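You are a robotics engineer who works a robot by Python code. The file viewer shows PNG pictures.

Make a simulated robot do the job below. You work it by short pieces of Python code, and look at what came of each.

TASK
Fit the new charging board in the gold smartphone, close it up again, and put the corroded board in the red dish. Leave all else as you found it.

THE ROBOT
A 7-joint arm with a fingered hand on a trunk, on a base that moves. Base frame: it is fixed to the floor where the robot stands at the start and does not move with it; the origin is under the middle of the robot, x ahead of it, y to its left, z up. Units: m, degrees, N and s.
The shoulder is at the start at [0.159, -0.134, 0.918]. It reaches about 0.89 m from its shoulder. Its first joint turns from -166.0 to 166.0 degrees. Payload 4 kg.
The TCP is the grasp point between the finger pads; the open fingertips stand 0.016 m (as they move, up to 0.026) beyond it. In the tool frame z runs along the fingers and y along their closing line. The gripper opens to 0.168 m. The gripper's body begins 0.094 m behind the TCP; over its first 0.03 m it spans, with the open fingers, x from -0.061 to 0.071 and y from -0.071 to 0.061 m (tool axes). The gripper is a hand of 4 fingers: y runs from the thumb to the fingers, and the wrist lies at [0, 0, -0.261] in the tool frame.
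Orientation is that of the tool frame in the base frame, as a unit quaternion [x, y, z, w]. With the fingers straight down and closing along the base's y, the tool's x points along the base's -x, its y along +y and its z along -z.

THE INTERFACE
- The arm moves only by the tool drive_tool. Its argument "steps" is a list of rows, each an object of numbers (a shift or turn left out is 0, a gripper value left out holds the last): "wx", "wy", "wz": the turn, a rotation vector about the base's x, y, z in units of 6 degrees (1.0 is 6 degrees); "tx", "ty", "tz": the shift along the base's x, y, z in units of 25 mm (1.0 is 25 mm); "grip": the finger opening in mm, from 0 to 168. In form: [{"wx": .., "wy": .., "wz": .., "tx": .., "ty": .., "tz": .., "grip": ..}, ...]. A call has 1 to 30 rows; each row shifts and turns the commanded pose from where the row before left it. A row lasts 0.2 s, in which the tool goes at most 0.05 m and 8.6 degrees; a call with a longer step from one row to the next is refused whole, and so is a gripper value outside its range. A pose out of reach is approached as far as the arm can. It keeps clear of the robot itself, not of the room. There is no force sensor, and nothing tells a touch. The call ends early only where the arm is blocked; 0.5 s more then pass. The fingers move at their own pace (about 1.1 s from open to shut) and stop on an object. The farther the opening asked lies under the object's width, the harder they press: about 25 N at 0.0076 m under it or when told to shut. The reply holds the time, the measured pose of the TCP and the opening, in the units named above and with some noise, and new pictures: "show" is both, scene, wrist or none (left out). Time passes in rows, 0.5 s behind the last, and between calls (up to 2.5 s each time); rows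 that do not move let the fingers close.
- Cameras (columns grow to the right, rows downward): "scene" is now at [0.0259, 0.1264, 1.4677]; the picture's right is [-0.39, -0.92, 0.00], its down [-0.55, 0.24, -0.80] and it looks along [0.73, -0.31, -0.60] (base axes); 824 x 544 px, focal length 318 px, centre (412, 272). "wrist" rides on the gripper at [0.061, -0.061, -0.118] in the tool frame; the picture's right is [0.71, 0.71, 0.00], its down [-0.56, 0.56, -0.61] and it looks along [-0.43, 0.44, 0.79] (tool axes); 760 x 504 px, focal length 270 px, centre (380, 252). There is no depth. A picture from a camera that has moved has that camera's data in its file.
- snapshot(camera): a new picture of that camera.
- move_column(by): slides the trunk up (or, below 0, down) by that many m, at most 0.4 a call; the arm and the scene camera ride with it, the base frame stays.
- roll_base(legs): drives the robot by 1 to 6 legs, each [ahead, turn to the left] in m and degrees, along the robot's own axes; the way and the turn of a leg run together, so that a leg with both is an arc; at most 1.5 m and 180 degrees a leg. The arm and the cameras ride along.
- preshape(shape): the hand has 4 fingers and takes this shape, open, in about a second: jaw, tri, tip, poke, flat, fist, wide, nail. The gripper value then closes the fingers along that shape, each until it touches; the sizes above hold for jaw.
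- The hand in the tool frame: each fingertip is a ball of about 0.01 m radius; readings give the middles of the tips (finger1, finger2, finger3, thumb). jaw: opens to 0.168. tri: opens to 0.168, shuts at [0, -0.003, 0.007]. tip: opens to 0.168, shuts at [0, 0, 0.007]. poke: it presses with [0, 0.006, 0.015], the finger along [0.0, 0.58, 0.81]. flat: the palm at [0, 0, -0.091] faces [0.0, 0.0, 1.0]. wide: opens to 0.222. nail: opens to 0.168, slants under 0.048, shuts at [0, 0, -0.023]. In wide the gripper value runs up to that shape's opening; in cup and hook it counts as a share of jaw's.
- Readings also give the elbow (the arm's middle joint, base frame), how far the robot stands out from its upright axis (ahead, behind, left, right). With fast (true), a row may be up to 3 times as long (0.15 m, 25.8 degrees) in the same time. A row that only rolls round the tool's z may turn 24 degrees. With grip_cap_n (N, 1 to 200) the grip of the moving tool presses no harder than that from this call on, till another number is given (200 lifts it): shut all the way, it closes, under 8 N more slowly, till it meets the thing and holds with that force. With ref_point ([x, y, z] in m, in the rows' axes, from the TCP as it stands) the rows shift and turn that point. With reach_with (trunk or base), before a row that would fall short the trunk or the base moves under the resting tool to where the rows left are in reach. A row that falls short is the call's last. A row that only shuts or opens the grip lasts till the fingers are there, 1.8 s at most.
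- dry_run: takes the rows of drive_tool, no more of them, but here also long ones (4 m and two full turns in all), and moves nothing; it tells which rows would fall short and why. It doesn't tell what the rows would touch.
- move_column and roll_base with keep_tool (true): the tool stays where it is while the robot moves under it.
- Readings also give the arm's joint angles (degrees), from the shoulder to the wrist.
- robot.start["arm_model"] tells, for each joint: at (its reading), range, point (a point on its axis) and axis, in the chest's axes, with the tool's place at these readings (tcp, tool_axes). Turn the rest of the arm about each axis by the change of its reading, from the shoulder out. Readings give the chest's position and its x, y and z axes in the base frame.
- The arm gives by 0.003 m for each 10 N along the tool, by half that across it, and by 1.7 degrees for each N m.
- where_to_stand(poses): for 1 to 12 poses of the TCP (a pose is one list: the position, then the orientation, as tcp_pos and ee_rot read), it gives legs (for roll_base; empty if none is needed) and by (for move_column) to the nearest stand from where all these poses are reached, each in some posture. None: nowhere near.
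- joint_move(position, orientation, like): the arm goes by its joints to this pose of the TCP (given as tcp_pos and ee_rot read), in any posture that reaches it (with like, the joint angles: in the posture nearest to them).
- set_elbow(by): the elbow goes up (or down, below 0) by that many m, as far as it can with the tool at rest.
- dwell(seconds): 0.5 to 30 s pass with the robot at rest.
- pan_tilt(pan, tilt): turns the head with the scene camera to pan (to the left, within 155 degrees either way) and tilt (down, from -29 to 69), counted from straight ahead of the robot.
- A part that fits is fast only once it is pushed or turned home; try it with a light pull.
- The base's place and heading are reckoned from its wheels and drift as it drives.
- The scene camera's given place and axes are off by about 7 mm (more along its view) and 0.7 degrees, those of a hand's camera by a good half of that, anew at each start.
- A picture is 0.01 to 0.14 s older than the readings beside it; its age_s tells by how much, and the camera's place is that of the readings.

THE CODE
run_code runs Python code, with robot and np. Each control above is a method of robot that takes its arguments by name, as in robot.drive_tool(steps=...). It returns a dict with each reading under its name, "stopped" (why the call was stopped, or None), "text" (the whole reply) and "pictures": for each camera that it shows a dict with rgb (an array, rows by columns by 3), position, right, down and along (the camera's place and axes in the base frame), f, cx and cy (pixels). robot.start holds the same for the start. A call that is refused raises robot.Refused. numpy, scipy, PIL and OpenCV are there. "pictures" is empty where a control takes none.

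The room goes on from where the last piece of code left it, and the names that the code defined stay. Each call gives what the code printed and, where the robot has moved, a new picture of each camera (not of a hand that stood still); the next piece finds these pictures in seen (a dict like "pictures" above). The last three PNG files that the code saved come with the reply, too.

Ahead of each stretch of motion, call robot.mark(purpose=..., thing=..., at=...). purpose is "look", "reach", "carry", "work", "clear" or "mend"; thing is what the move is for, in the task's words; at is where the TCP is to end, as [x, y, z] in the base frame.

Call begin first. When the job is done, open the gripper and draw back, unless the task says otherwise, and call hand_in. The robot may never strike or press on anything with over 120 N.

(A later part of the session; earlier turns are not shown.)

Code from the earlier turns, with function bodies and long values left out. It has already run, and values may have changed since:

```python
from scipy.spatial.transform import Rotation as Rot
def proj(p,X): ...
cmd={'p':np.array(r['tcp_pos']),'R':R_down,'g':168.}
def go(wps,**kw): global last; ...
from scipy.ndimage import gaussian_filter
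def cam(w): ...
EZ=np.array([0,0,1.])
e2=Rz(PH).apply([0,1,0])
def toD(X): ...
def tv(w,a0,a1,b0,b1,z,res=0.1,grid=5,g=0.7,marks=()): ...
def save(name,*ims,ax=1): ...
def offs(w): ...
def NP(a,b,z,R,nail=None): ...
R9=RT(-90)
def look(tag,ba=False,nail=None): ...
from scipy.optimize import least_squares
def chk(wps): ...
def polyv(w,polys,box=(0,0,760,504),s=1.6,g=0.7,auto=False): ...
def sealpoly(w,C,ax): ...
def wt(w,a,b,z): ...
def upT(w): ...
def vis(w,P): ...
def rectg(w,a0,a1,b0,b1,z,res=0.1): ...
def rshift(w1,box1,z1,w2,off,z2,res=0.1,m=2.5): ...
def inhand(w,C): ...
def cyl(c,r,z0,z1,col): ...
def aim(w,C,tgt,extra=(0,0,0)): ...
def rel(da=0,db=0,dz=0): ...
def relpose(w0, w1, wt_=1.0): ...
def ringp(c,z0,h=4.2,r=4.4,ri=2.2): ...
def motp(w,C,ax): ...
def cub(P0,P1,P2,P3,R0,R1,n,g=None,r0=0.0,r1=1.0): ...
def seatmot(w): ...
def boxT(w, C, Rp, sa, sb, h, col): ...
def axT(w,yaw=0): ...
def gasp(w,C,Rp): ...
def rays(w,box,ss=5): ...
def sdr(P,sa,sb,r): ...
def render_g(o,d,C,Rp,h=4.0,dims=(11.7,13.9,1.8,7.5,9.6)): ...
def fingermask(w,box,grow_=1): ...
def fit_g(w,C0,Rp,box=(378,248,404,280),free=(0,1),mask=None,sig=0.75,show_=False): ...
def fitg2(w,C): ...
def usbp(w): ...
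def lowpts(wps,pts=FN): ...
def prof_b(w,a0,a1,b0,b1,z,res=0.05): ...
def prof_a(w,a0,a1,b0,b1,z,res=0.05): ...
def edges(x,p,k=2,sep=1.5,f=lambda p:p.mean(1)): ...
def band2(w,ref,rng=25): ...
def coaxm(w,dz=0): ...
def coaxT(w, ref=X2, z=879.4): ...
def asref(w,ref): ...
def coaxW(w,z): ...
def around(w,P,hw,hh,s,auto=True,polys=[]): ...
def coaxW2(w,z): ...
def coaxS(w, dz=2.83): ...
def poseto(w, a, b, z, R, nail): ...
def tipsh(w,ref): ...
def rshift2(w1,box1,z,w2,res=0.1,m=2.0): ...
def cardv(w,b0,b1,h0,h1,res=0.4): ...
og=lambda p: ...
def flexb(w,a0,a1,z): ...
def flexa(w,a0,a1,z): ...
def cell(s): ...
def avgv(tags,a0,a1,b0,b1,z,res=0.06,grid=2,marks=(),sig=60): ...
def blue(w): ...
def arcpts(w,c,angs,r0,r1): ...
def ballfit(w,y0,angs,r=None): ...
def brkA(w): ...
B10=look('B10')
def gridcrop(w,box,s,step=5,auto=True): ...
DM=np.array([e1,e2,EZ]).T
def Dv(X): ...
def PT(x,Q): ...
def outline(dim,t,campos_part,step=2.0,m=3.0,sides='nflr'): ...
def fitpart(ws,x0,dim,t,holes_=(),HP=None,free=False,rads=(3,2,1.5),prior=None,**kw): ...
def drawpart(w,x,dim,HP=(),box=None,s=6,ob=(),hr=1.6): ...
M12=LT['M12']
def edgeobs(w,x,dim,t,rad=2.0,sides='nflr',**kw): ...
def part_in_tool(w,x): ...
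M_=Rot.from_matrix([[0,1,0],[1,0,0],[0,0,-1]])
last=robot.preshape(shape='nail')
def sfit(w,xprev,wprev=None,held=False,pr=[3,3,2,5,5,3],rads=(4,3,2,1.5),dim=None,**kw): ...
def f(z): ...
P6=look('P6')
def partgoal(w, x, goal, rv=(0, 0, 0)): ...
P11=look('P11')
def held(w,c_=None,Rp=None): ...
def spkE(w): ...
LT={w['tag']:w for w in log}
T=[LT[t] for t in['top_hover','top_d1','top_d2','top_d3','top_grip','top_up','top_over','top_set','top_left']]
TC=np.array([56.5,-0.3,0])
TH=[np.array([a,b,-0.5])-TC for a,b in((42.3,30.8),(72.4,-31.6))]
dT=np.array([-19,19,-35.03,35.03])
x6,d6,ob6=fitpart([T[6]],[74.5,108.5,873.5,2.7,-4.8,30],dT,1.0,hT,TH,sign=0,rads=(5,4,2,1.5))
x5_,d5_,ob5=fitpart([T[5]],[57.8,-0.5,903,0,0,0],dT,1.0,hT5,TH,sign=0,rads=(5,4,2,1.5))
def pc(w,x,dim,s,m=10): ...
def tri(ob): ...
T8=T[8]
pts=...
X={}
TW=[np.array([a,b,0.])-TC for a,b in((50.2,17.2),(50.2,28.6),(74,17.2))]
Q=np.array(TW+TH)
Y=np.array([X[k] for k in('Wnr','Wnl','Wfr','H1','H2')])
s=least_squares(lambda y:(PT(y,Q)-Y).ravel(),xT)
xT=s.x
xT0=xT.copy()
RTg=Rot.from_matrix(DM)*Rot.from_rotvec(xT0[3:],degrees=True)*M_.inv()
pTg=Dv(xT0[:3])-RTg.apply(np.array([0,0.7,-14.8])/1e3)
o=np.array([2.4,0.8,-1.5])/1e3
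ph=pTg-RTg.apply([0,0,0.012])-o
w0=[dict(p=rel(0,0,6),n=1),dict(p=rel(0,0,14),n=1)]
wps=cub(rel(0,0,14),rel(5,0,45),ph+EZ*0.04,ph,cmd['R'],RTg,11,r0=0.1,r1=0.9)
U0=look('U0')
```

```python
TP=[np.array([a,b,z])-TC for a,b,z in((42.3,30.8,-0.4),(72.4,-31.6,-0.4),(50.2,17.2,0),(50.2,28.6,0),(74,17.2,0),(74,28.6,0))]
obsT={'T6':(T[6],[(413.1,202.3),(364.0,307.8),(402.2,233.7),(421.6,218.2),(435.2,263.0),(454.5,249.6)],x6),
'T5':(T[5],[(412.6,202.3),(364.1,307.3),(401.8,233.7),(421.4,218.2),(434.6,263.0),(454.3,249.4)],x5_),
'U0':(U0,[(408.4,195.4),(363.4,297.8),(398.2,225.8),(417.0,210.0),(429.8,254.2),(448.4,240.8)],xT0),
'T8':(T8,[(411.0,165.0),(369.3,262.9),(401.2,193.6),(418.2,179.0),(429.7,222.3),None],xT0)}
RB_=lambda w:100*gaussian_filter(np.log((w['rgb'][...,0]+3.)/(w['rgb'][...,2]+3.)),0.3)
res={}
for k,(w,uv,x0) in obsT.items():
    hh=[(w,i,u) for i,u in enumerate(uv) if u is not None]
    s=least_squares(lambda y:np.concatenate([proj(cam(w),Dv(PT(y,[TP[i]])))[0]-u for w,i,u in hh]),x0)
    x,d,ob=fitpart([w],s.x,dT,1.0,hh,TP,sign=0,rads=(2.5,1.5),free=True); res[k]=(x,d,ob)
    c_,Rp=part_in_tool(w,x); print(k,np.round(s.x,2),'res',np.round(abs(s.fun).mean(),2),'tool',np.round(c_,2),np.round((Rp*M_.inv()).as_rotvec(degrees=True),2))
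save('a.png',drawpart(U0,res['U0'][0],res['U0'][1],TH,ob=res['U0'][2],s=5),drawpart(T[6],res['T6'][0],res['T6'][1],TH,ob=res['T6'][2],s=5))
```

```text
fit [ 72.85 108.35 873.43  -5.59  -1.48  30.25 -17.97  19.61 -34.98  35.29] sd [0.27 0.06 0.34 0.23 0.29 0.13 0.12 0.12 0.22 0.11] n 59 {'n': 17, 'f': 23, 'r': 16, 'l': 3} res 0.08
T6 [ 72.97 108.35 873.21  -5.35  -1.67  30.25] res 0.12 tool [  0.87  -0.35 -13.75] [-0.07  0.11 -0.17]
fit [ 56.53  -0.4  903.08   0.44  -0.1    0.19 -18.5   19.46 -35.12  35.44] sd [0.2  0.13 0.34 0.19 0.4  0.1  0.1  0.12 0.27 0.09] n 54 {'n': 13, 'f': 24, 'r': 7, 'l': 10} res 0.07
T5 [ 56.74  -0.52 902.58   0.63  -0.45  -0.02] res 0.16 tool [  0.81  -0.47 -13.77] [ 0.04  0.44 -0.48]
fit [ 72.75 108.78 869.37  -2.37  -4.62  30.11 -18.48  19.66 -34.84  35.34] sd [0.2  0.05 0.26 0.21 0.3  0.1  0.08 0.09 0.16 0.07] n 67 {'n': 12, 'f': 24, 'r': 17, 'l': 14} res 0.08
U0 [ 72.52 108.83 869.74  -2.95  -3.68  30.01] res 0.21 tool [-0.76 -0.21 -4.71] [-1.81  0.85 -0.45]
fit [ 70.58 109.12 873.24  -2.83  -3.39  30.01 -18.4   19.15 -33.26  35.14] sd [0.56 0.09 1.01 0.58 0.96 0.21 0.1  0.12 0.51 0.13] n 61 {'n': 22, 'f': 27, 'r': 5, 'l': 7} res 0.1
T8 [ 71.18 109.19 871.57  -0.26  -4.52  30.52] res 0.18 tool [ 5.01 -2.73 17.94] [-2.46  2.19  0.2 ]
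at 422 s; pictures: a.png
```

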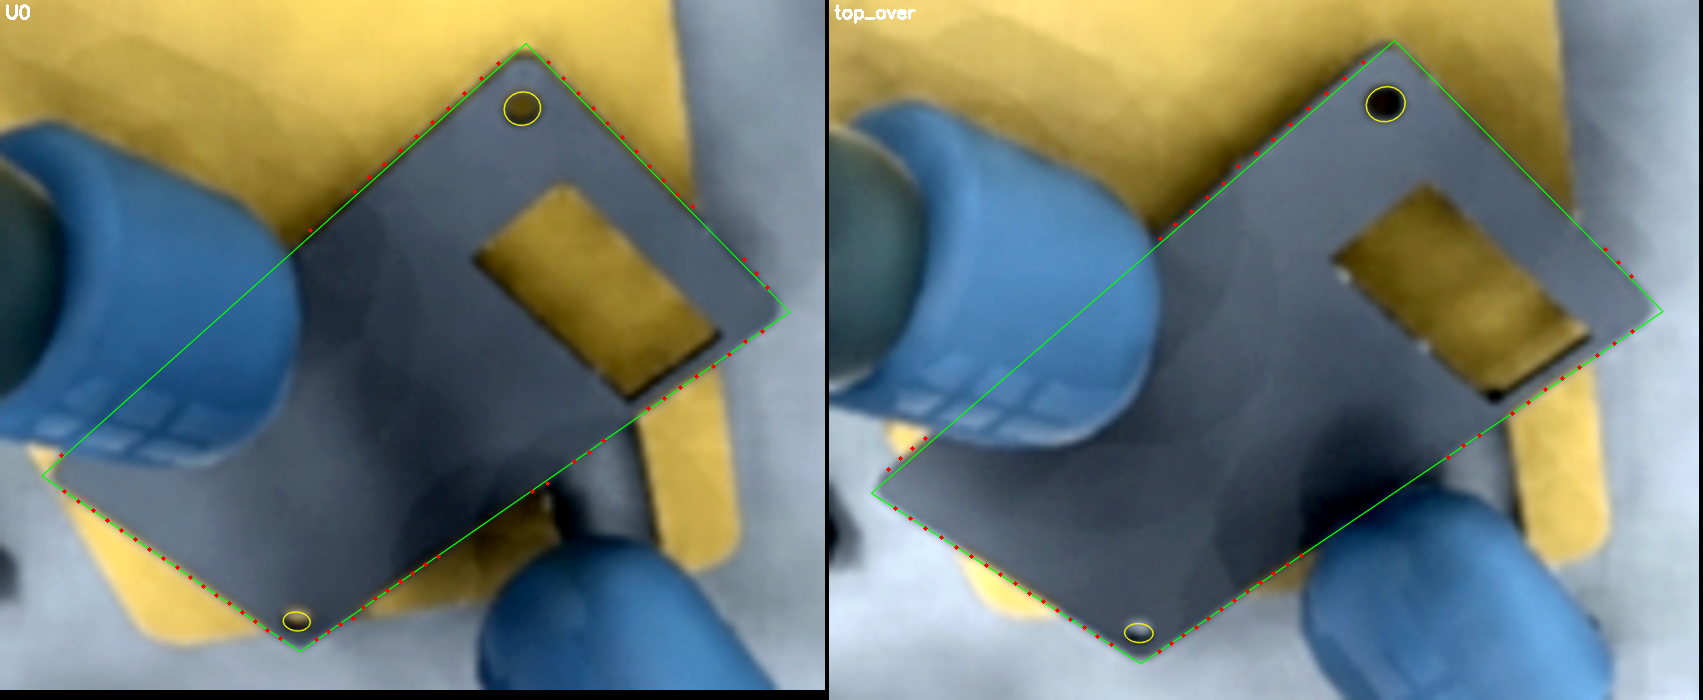

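```python
dT=np.array([-18.5,19.55,-35.0,35.3])
def handfor(w,x,c_t,Rp_t):
    # command that puts the part (pose x seen in w) at c_t, Rp_t in the tool frame
    R=Rot.from_matrix(DM)*Rot.from_rotvec(x[3:6],degrees=True)*Rp_t.inv()
    return dict(p=Dv(x[:3])-R.apply(c_t)/1e3-offs(w),R=(w['R']*w['cR'].inv()).inv()*R)
xU=(res['U0'][0]+np.array([72.52,108.83,869.74,-2.95,-3.68,30.01]))/2
tg=handfor(U0,xU,np.array([0.4,-0.1,-14.6]),M_); tg['p']=tg['p']-EZ*0.0007; tg['n']=3
go([tg])
U1=look('U1'); print(last['opening'],last['fingertips'])
def tfit(w,x0,pr=[2,2,1.5,2,2,2],rads=(3,2,1.5),**kw):
    return sfit(w,x0,dim=dT,pr=pr,rads=rads,sign=0,**kw)
xU1,ob=tfit(U1,xU,pr=[1,1,0.5,0.7,0.7,1])
save('a.png',drawpart(U1,xU1,dT,TH,ob=ob,s=5),pc(U1,xU1,dT,5))
```

```text
t 422.6 stopped None tcp [0.6119, 0.1029, 0.8551] err mm [ 2.   1.4 -2.2] rot err [-0.5  -0.2   0.14] open 0.0328 tips [0.0004, 0.0266, -0.023] [-0.0008, -0.0257, -0.023] q [45.9, -75.3, 38.1, 72.2, 6.7, 65.4, -22.1]
U1 n 18 35 sd [0.27 0.14 0.15] nail [ 73.24 108.32 866.19] p-cmd [ 2.39  1.63 -2.86] R-cmd [-0.57 -0.1   0.13]
0.0328 [[0.1238, 0.0002, -0.0127], [0.0004, 0.0266, -0.023], [-0.1239, -0.0012, -0.012], [-0.0008, -0.0257, -0.023]]
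fit [ 72.43 108.86 868.98  -2.21  -4.89  30.17] sd [0.15 0.04 0.18 0.15 0.23 0.11] n 59 {'n': 11, 'f': 20, 'r': 17, 'l': 11} res 0.06
 in tool [  0.68  -0.27 -14.67] [-0.84  0.54  0.33]
at 423 s; pictures: scene, wrist, a.png
```

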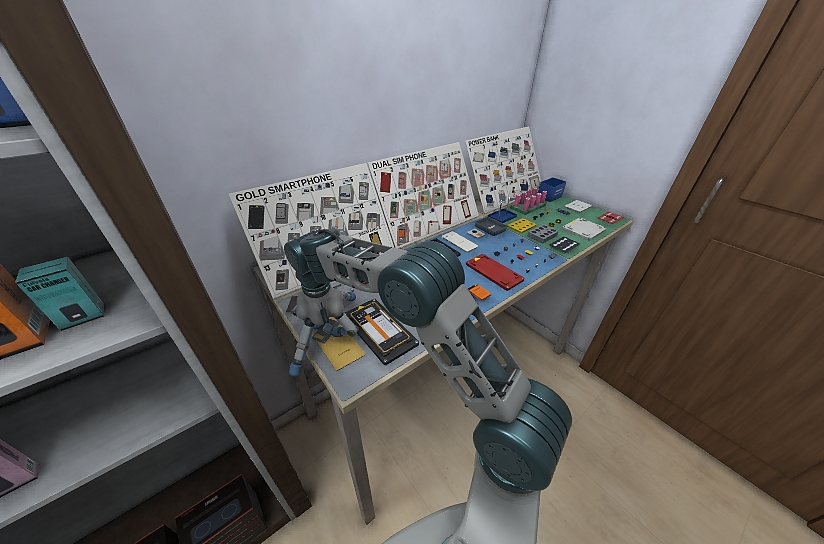

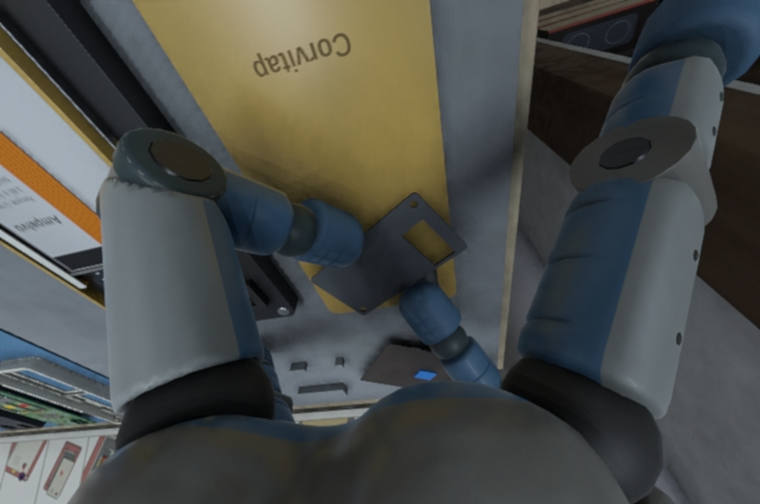

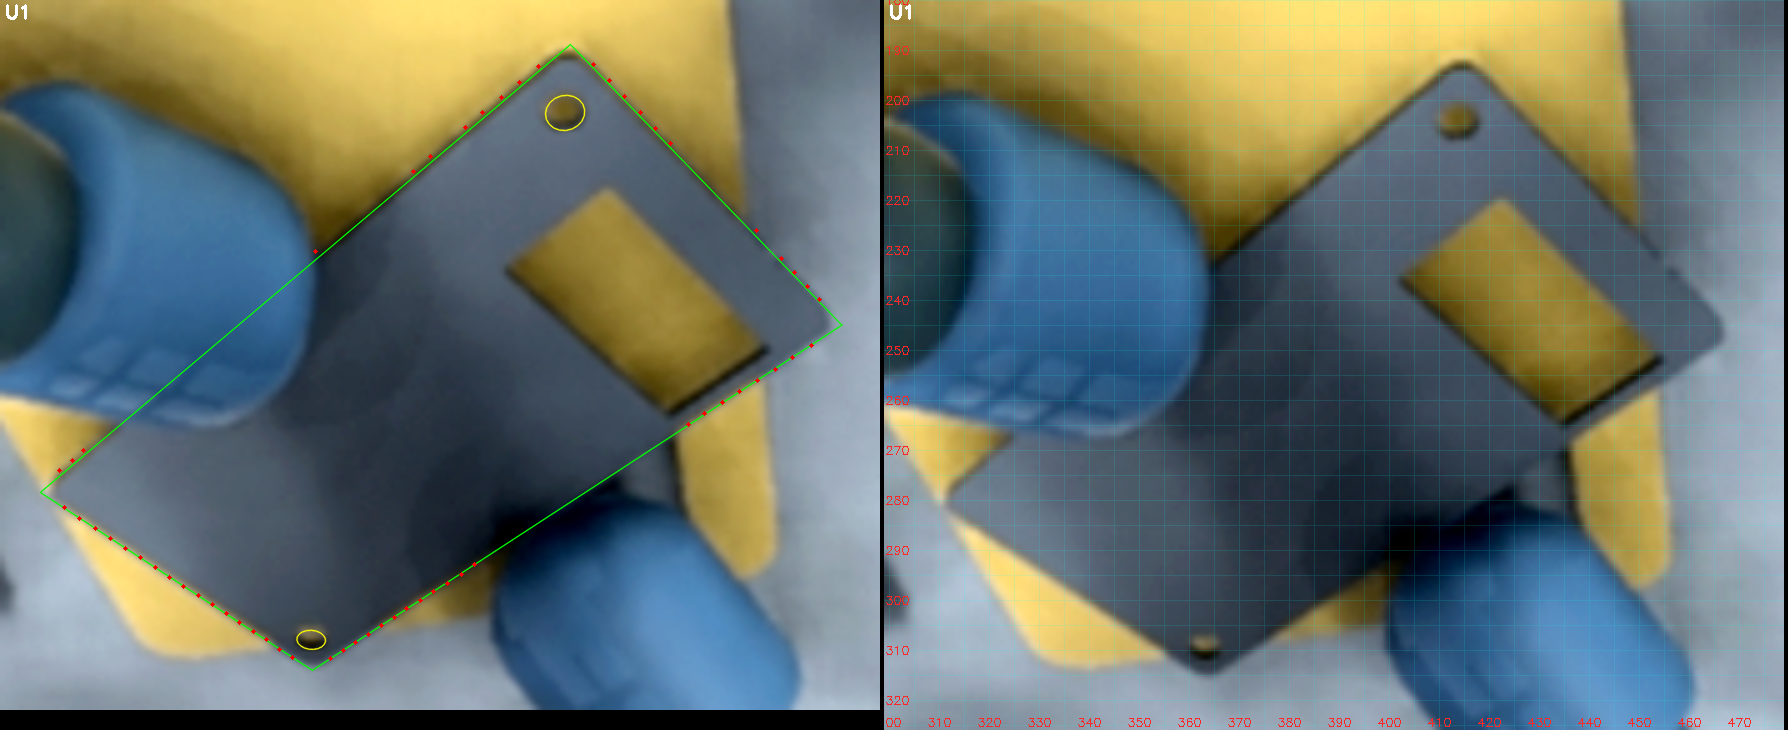

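```python
go([dict(g=26.3,n=1),dict(n=1)],grip_cap_n=200)
print(last['opening'],last['fingertips'])
assert 0.0275<last['opening']<0.0305
robot.mark(purpose='carry',thing='upper inner cover',at=np.round(NP(56.9,-1.1,879.1,R9),4).tolist())
go([dict(p=rel(0,0,3),n=2),dict(p=rel(0,0,12),n=2)])
U2=look('U2'); print(last['opening'],last['fingertips'])
xU2,ob=tfit(U2,xU1,wprev=U1,held=True)
save('a.png',drawpart(U2,xU2,dT,TH,ob=ob,s=5),pc(U2,xU2,dT,5))
```

```text
t 424.1 stopped None tcp [0.6115, 0.1019, 0.8553] err mm [ 1.6  0.4 -2. ] rot err [-0.5  -0.2   0.14] open 0.0294 tips [0.0002, 0.0223, -0.0242] [-0.0001, -0.0245, -0.0238] q [45.9, -75.5, 37.9, 72.4, 7.4, 65.2, -22.5]
0.0294 [[0.1086, -0.0004, -0.0002], [0.0002, 0.0223, -0.0242], [-0.1162, 0.0, -0.0063], [-0.0001, -0.0245, -0.0238]]
t 425.4 stopped None tcp [0.611, 0.1024, 0.8682] err mm [ 1.1  0.9 -1.1] rot err [-0.5  -0.2   0.25] open 0.0291 tips [0.0002, 0.0223, -0.0242] [-0.0001, -0.0245, -0.0238] q [45.3, -74.8, 36.8, 71.8, 7.1, 67.1, -22.6]
U2 n 22 34 sd [0.1  0.13 0.12] nail [ 73.03 108.38 878.88] p-cmd [ 2.17  1.65 -2.16] R-cmd [-0.52 -0.08  0.23]
0.0291 [[0.1022, 0.0005, 0.0033], [0.0002, 0.0223, -0.0242], [-0.1052, -0.0002, 0.0014], [-0.0001, -0.0245, -0.0238]]
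fit [ 71.84 108.71 880.98  -2.37  -3.58  30.5 ] sd [0.16 0.05 0.19 0.21 0.25 0.18] n 66 {'n': 17, 'f': 20, 'r': 17, 'l': 12} res 0.11
 in tool [  0.75  -0.74 -14.  ] [0.47 0.69 0.06]
at 425 s; pictures: scene, wrist, a.png
```

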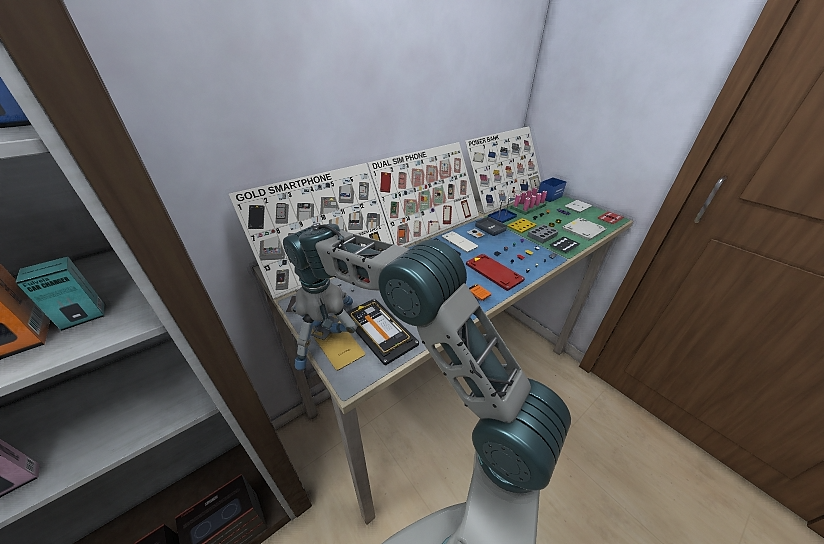

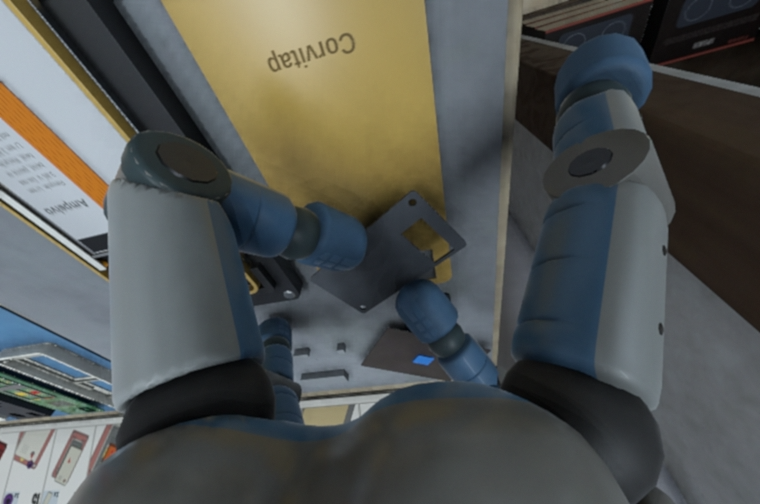

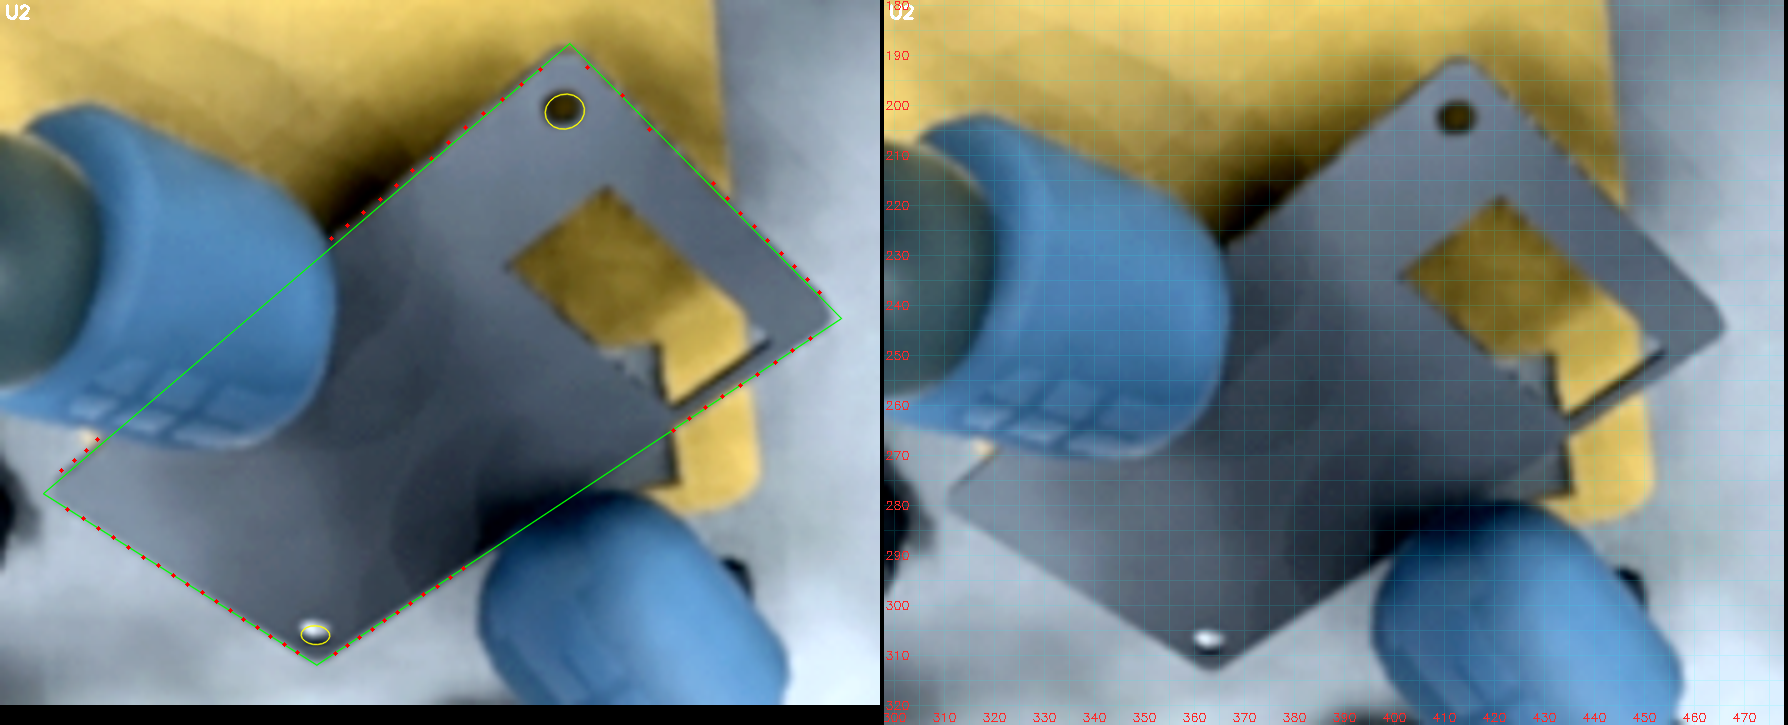

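```python
ims=[]
for w in T[1:5]:
    x,_,ob=fitpart([w],[56.3,-0.3,881.3,0,0,0],dT,1.0,sign=0,rads=(2,1.5),prior=([56.3,-0.3,881.3,0,0,0],[2,2,0.15,0.1,0.1,1])); ims.append(drawpart(w,x,dT,TH,ob=ob,s=5))
save('a.png',ims[2],pc(T[3],x,dT,5))
tg=partgoal(U2,xU2,(56.2,-0.3,890)); tg['p']=tg['p']+offs(U2)-np.array([2.6,0.7,-1.5])/1e3
wps=cub(cmd['p'].copy(),rel(0,-5,38),tg['p']+EZ*0.028+e2*0.015,tg['p'],cmd['R'],tg['R'],10,r0=0.05,r1=0.9)
chk(wps); print(lowpts(wps,[[0.105,0,0.001],[-0.105,0,0.001]])); print([np.round(toD(w['p'])).astype(int).tolist() for w in wps])
```

```text
fit [ 56.44  -0.07 881.25   0.03  -0.     0.22] sd [0.1  0.15 0.14 0.11 0.09 0.13] n 59 {'n': 10, 'f': 32, 'r': 16, 'l': 1} res 0.09
fit [ 56.03   0.68 881.89  -0.12   0.38   0.04] sd [0.12 0.07 0.19 0.18 0.21 0.13] n 70 {'n': 9, 'f': 27, 'r': 17, 'l': 17} res 0.07
fit [ 56.43  -0.02 881.26   0.04   0.     0.21] sd [0.1  0.15 0.13 0.12 0.09 0.12] n 54 {'n': 10, 'f': 27, 'r': 16, 'l': 1} res 0.07
fit [ 56.46  -0.2  881.27   0.36  -0.02   0.36] sd [0.1  0.1  0.13 0.16 0.1  0.14] n 49 {'n': 9, 'f': 24, 'r': 14, 'l': 2} res 0.08
10 max step 17.8 3.6 every row is in reach
[[[21, 197, 860], [121, 13, 872]], [[26, 194, 869], [114, 4, 879]], [[30, 186, 876], [107, -10, 885]], [[34, 174, 882], [98, -26, 889]], [[37, 158, 884], [89, -45, 890]], [[41, 142, 884], [79, -64, 888]], [[45, 128, 882], [70, -81, 884]], [[49, 116, 877], [62, -94, 879]], [[55, 108, 872], [54, -102, 872]], [[55, 104, 866], [54, -106, 867]]]
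[[71, 105, 877], [70, 99, 885], [68, 88, 891], [66, 74, 896], [63, 57, 898], [60, 39, 897], [57, 23, 894], [56, 11, 889], [55, 3, 883], [54, -1, 878]]
at 425 s; pictures: scene, wrist, a.png
```

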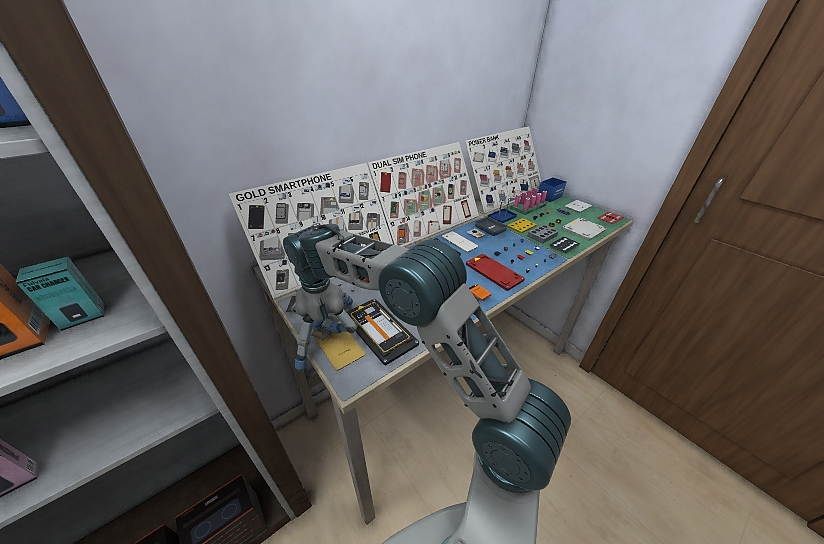

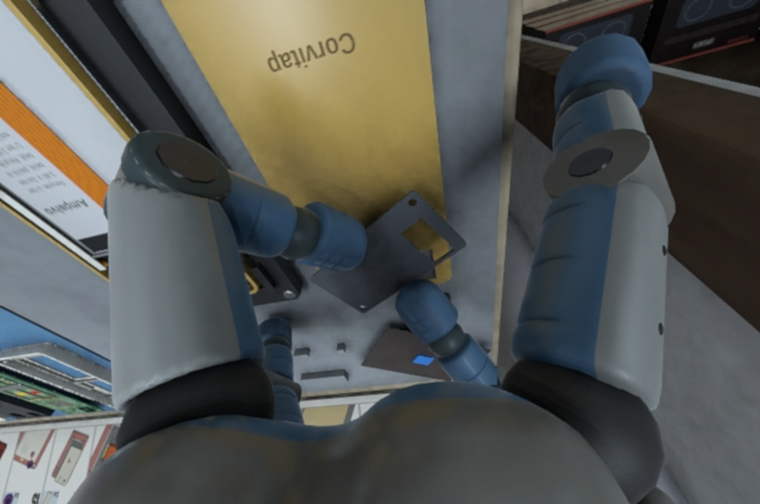

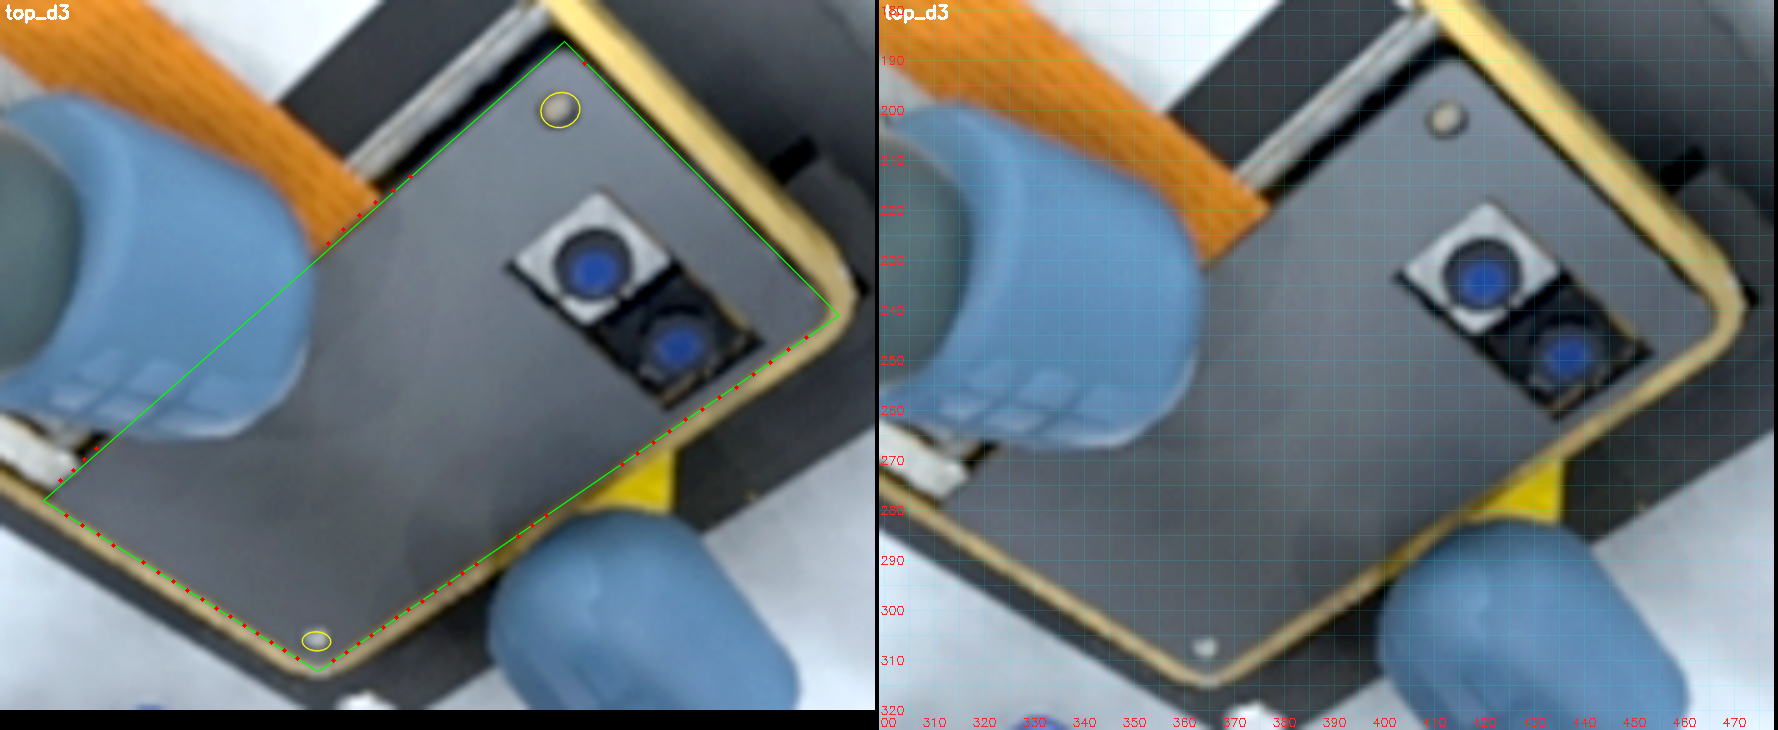

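```python
go(wps,grip_cap_n=1.5)
U3=look('U3'); print(last['opening'],last['fingertips'])
xU3,ob=tfit(U3,xU2,wprev=U2,held=True,pr=[1,1,0.6,1,1,1])
save('a.png',drawpart(U3,xU3,dT,TH,ob=ob,s=5),pc(U3,xU3,dT,5))
```

```text
t 427.8 stopped None tcp [0.6236, -0.0073, 0.8762] err mm [ 2.7  0.2 -1.3] rot err [-0.17  0.12  0.32] open 0.0282 tips [0.0002, 0.0223, -0.0242] [-0.0001, -0.0241, -0.0231] q [51.3, -66.4, 37.9, 68.3, 0.7, 73.5, -0.5]
U3 n 51 56 sd [0.05 0.07 0.08] nail [ 57.66  -1.09 887.95] p-cmd [ 3.24  0.94 -1.36] R-cmd [-0.15  0.12  0.27]
0.0282 [[0.1195, 0.0003, -0.0094], [0.0002, 0.0223, -0.0242], [-0.1174, 0.0001, -0.0068], [-0.0001, -0.0241, -0.0231]]
fit [ 57.09  -0.13 889.71   0.18  -0.44  -0.43] sd [0.17 0.1  0.21 0.23 0.31 0.26] n 53 {'n': 11, 'f': 17, 'r': 17, 'l': 8} res 0.09
 in tool [  0.96  -0.55 -13.56] [-0.07  0.45  0.53]
at 428 s; pictures: scene, wrist, a.png
```

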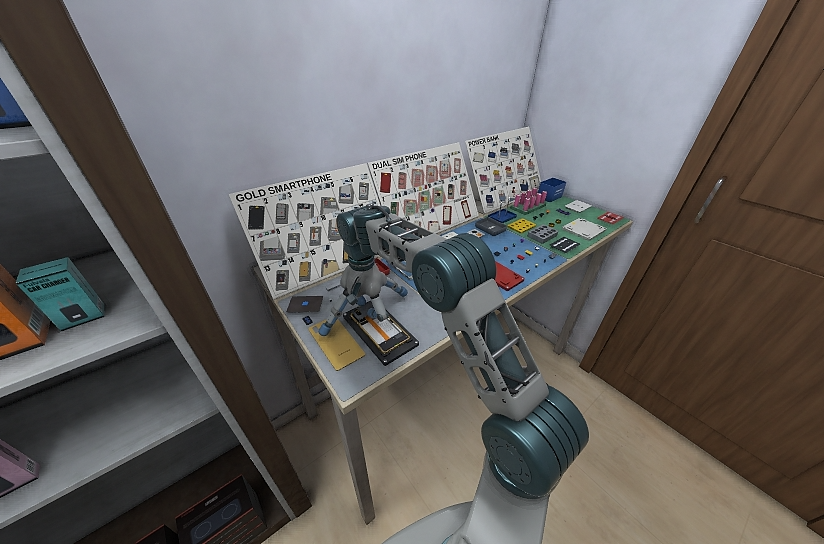

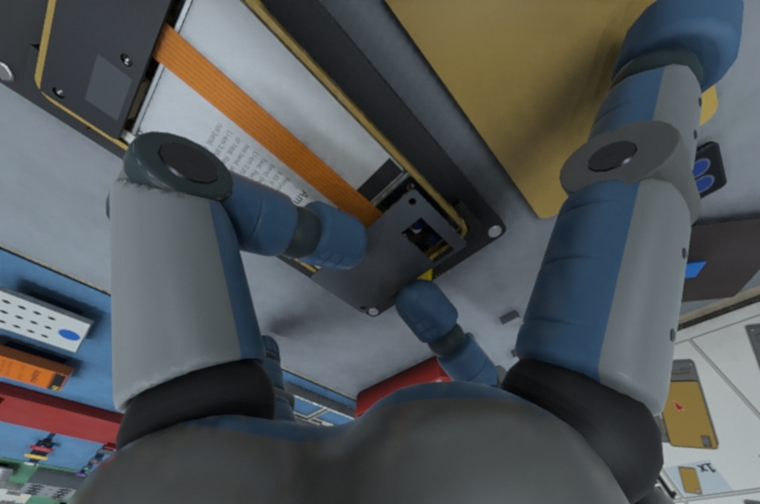

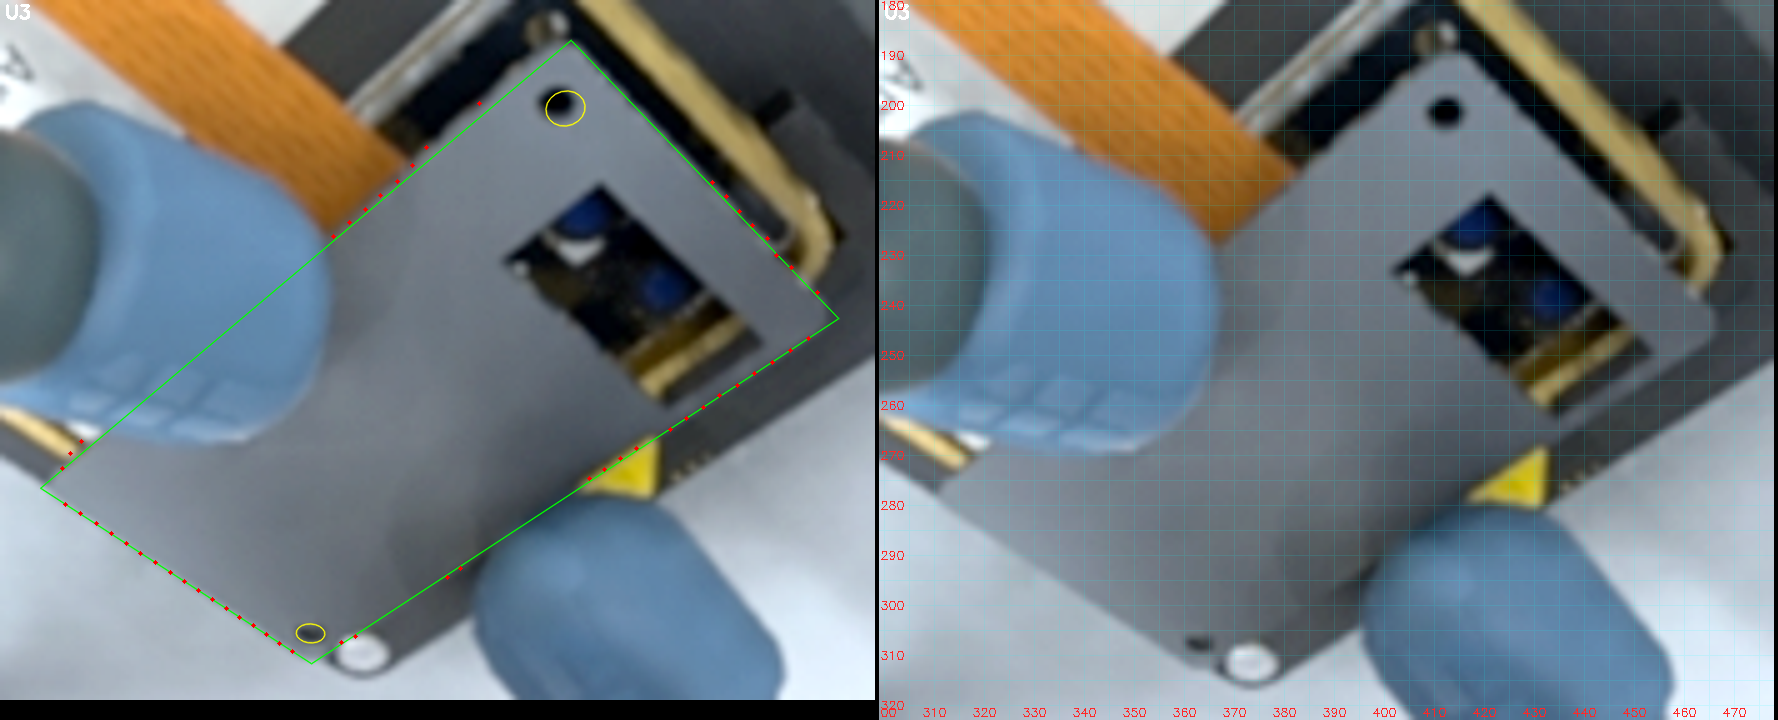

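```python
def ptfit(w,uv,x0,P_=None,pr=None):
    P_=TP if P_ is None else P_
    def f(y):
        r=[(proj(cam(w),Dv(PT(y,[P_[i]])))[0]-u)/0.3 for i,u in enumerate(uv) if u is not None]
        if pr is not None: r.append((y-np.array(x0))/np.array(pr))
        return np.concatenate(r)
    s=least_squares(f,x0); print(np.round(s.x,2),'res',np.round(abs(s.fun).mean()*0.3,2)); return s.x
xseat=ptfit(T[3],[(412.4,202.0),(364.3,307.5),(401.8,233.4),(421.0,218.0),(434.5,262.0),(453.8,248.6)],[56.4,-0.05,881.27,0,0,0.2],pr=[2,2,0.2,0.1,0.1,2])
xU3p=ptfit(U3,[(412.3,201.5),(363.0,307.7),(401.0,233.1),(421.3,217.3),(433.6,262.7),(453.9,249.6)],xU3,pr=[2,2,0.6,0.7,0.7,2])
xa=(2*xU3p+xU3)/3; cU,RpU=part_in_tool(U3,xa); print(np.round(xa,2),np.round(cU,2))
tg=partgoal(U3,xa,(xseat[0],xseat[1],884.0),(0,0,xseat[5])); tg['n']=3
go([tg])
U4=look('U4'); print(np.round(held(U4,cU,RpU),2),last['opening'])
save('a.png',drawpart(U4,held(U4,cU,RpU),dT,TH,s=5),pc(U4,held(U4,cU,RpU),dT,5))
```

```text
[ 56.56  -0.36 881.02   0.02   0.04   0.22] res 0.18
[ 56.7   -0.3  889.84  -0.08  -0.93  -0.05] res 0.15
[ 56.83  -0.24 889.8    0.01  -0.77  -0.18] [  0.84  -0.81 -13.65]
t 428.7 stopped None tcp [0.6235, -0.0063, 0.8707] err mm [ 3.   1.4 -1. ] rot err [-0.14  0.09  0.08] open 0.0282 tips [0.0002, 0.0223, -0.0242] [-0.0001, -0.0241, -0.0231] q [50.7, -65.9, 38.7, 68.2, 1.0, 73.5, -0.8]
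U4 n 44 46 sd [0.07 0.08 0.08] nail [ 57.52  -1.08 881.95] p-cmd [ 3.37  1.09 -1.55] R-cmd [-0.15  0.06 -0.03]
[ 56.72  -0.23 883.81  -0.02  -0.06  -0.08] 0.0282
at 429 s; pictures: scene, wrist, a.png
```

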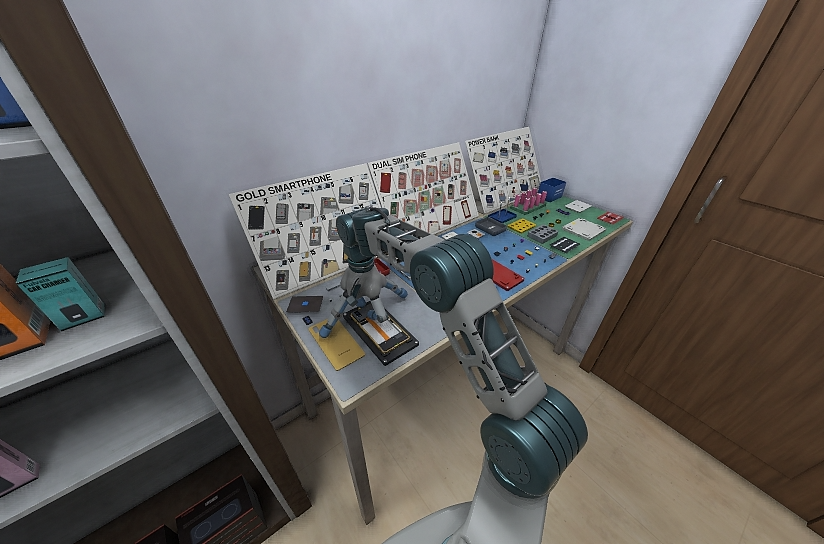

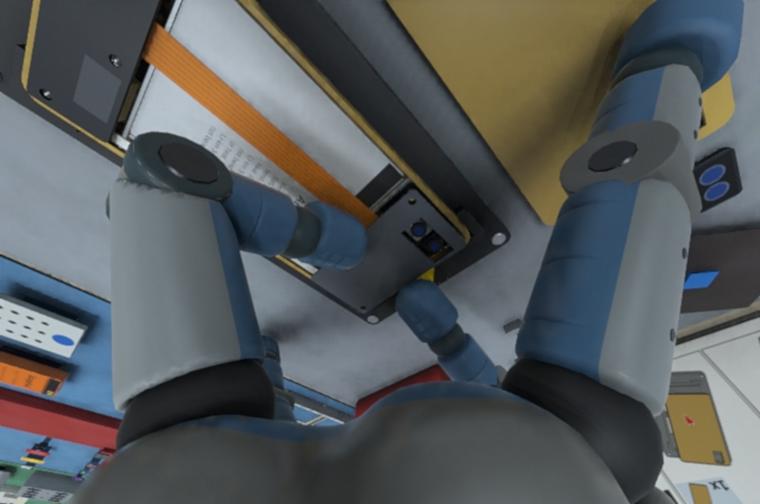

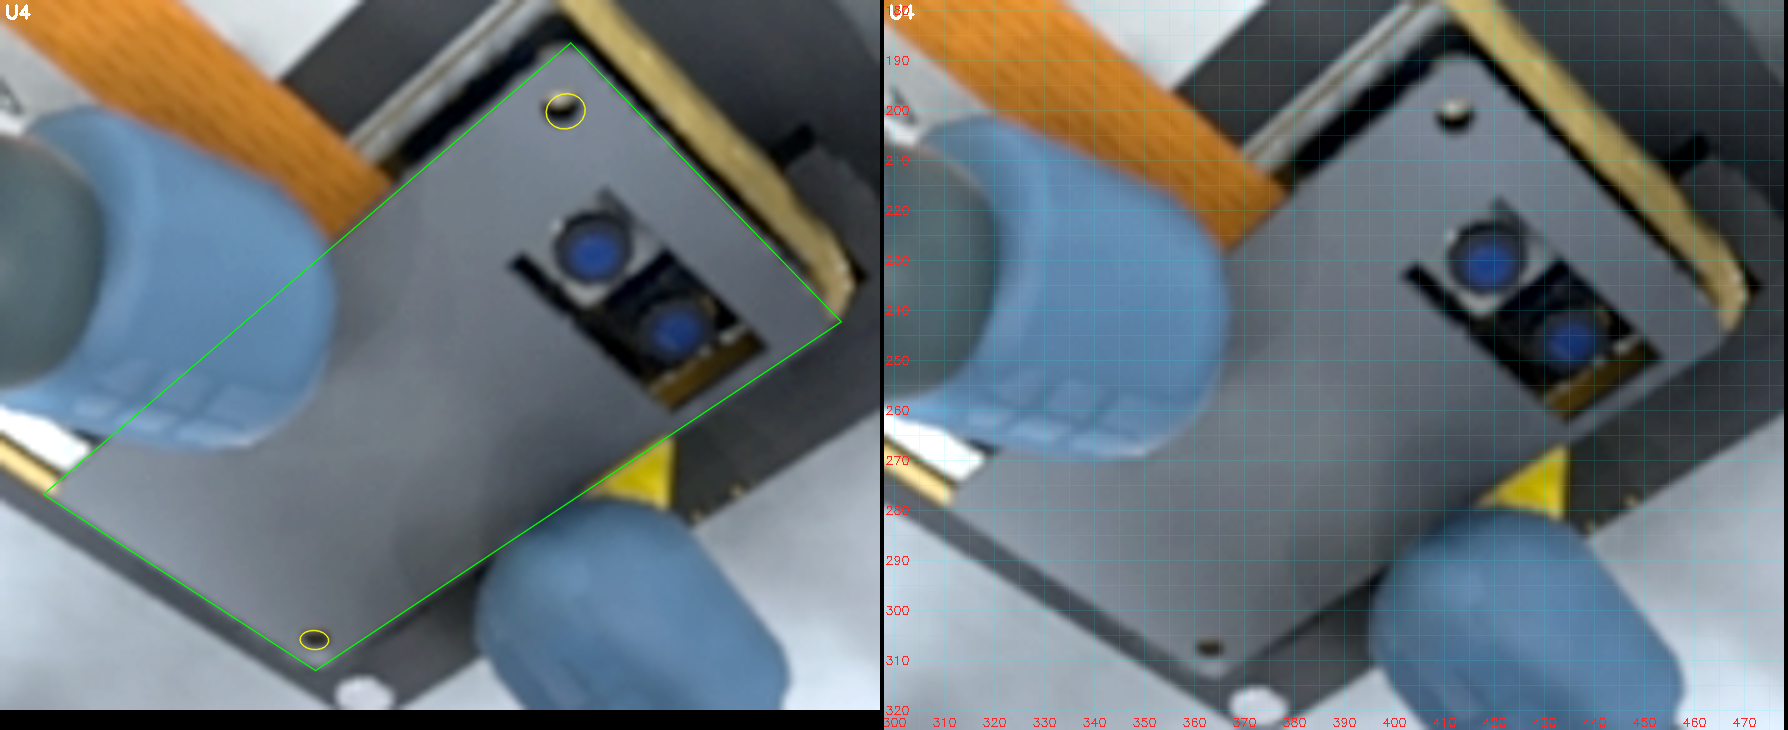

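```python
robot.mark(purpose='work',thing='upper inner cover',at=np.round(rel(3.3,0.2,-4.4),4).tolist())
go([dict(p=rel(0,0,-4.2),n=3)])
U5=look('U5'); print(np.round(held(U5,cU,RpU),2),last['opening'],last['fingertips'])
def topE(w): return [rshift2(T[3],b,881.3,w) for b in((47,55,14,21),(70,75,14,20),(36,40,3,13))]
for w in(T[2],T[4],U4,U5): print(w['tag'],topE(w))
save('a.png',*[tv(w,30,84,-42,42,881.3,0.09,5,marks=[(42.3,30.8),(72.4,-31.6)]) for w in(T[3],U5)])
```

```text
t 429.6 stopped None tcp [0.6241, -0.0076, 0.8659] err mm [ 3.6  0.1 -1.6] rot err [-0.05  0.02  0.08] open 0.0283 tips [0.0, 0.0235, -0.0233] [-0.0001, -0.0245, -0.0238] q [50.9, -66.1, 38.8, 68.6, 1.0, 72.9, -0.8]
U5 n 39 41 sd [0.06 0.07 0.08] nail [ 57.16  -1.29 879.05] p-cmd [ 3.09  0.8  -0.25] R-cmd [-0.13 -0.01  0.02]
[ 56.35  -0.45 880.91  -0.01  -0.13  -0.03] 0.0283 [[0.1195, 0.0003, -0.0094], [0.0, 0.0235, -0.0233], [-0.1174, 0.0001, -0.0068], [-0.0001, -0.0245, -0.0238]]
top_d2 [(-0.01, -0.03, 0.98), (-0.07, -0.03, 0.93), (0.0, -0.14, 0.97)]
top_grip [(-0.01, 0.07, 0.99), (-0.01, -0.01, 0.94), (0.04, 1.47, 0.89)]
U4 [(1.41, -0.33, 0.82), (-2.0, -0.84, 0.69), (0.72, 0.58, 0.82)]
U5 [(0.22, -0.07, 0.99), (0.06, 0.12, 0.94), (0.07, 1.06, 0.93)]
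at 430 s; pictures: scene, wrist, a.png
```

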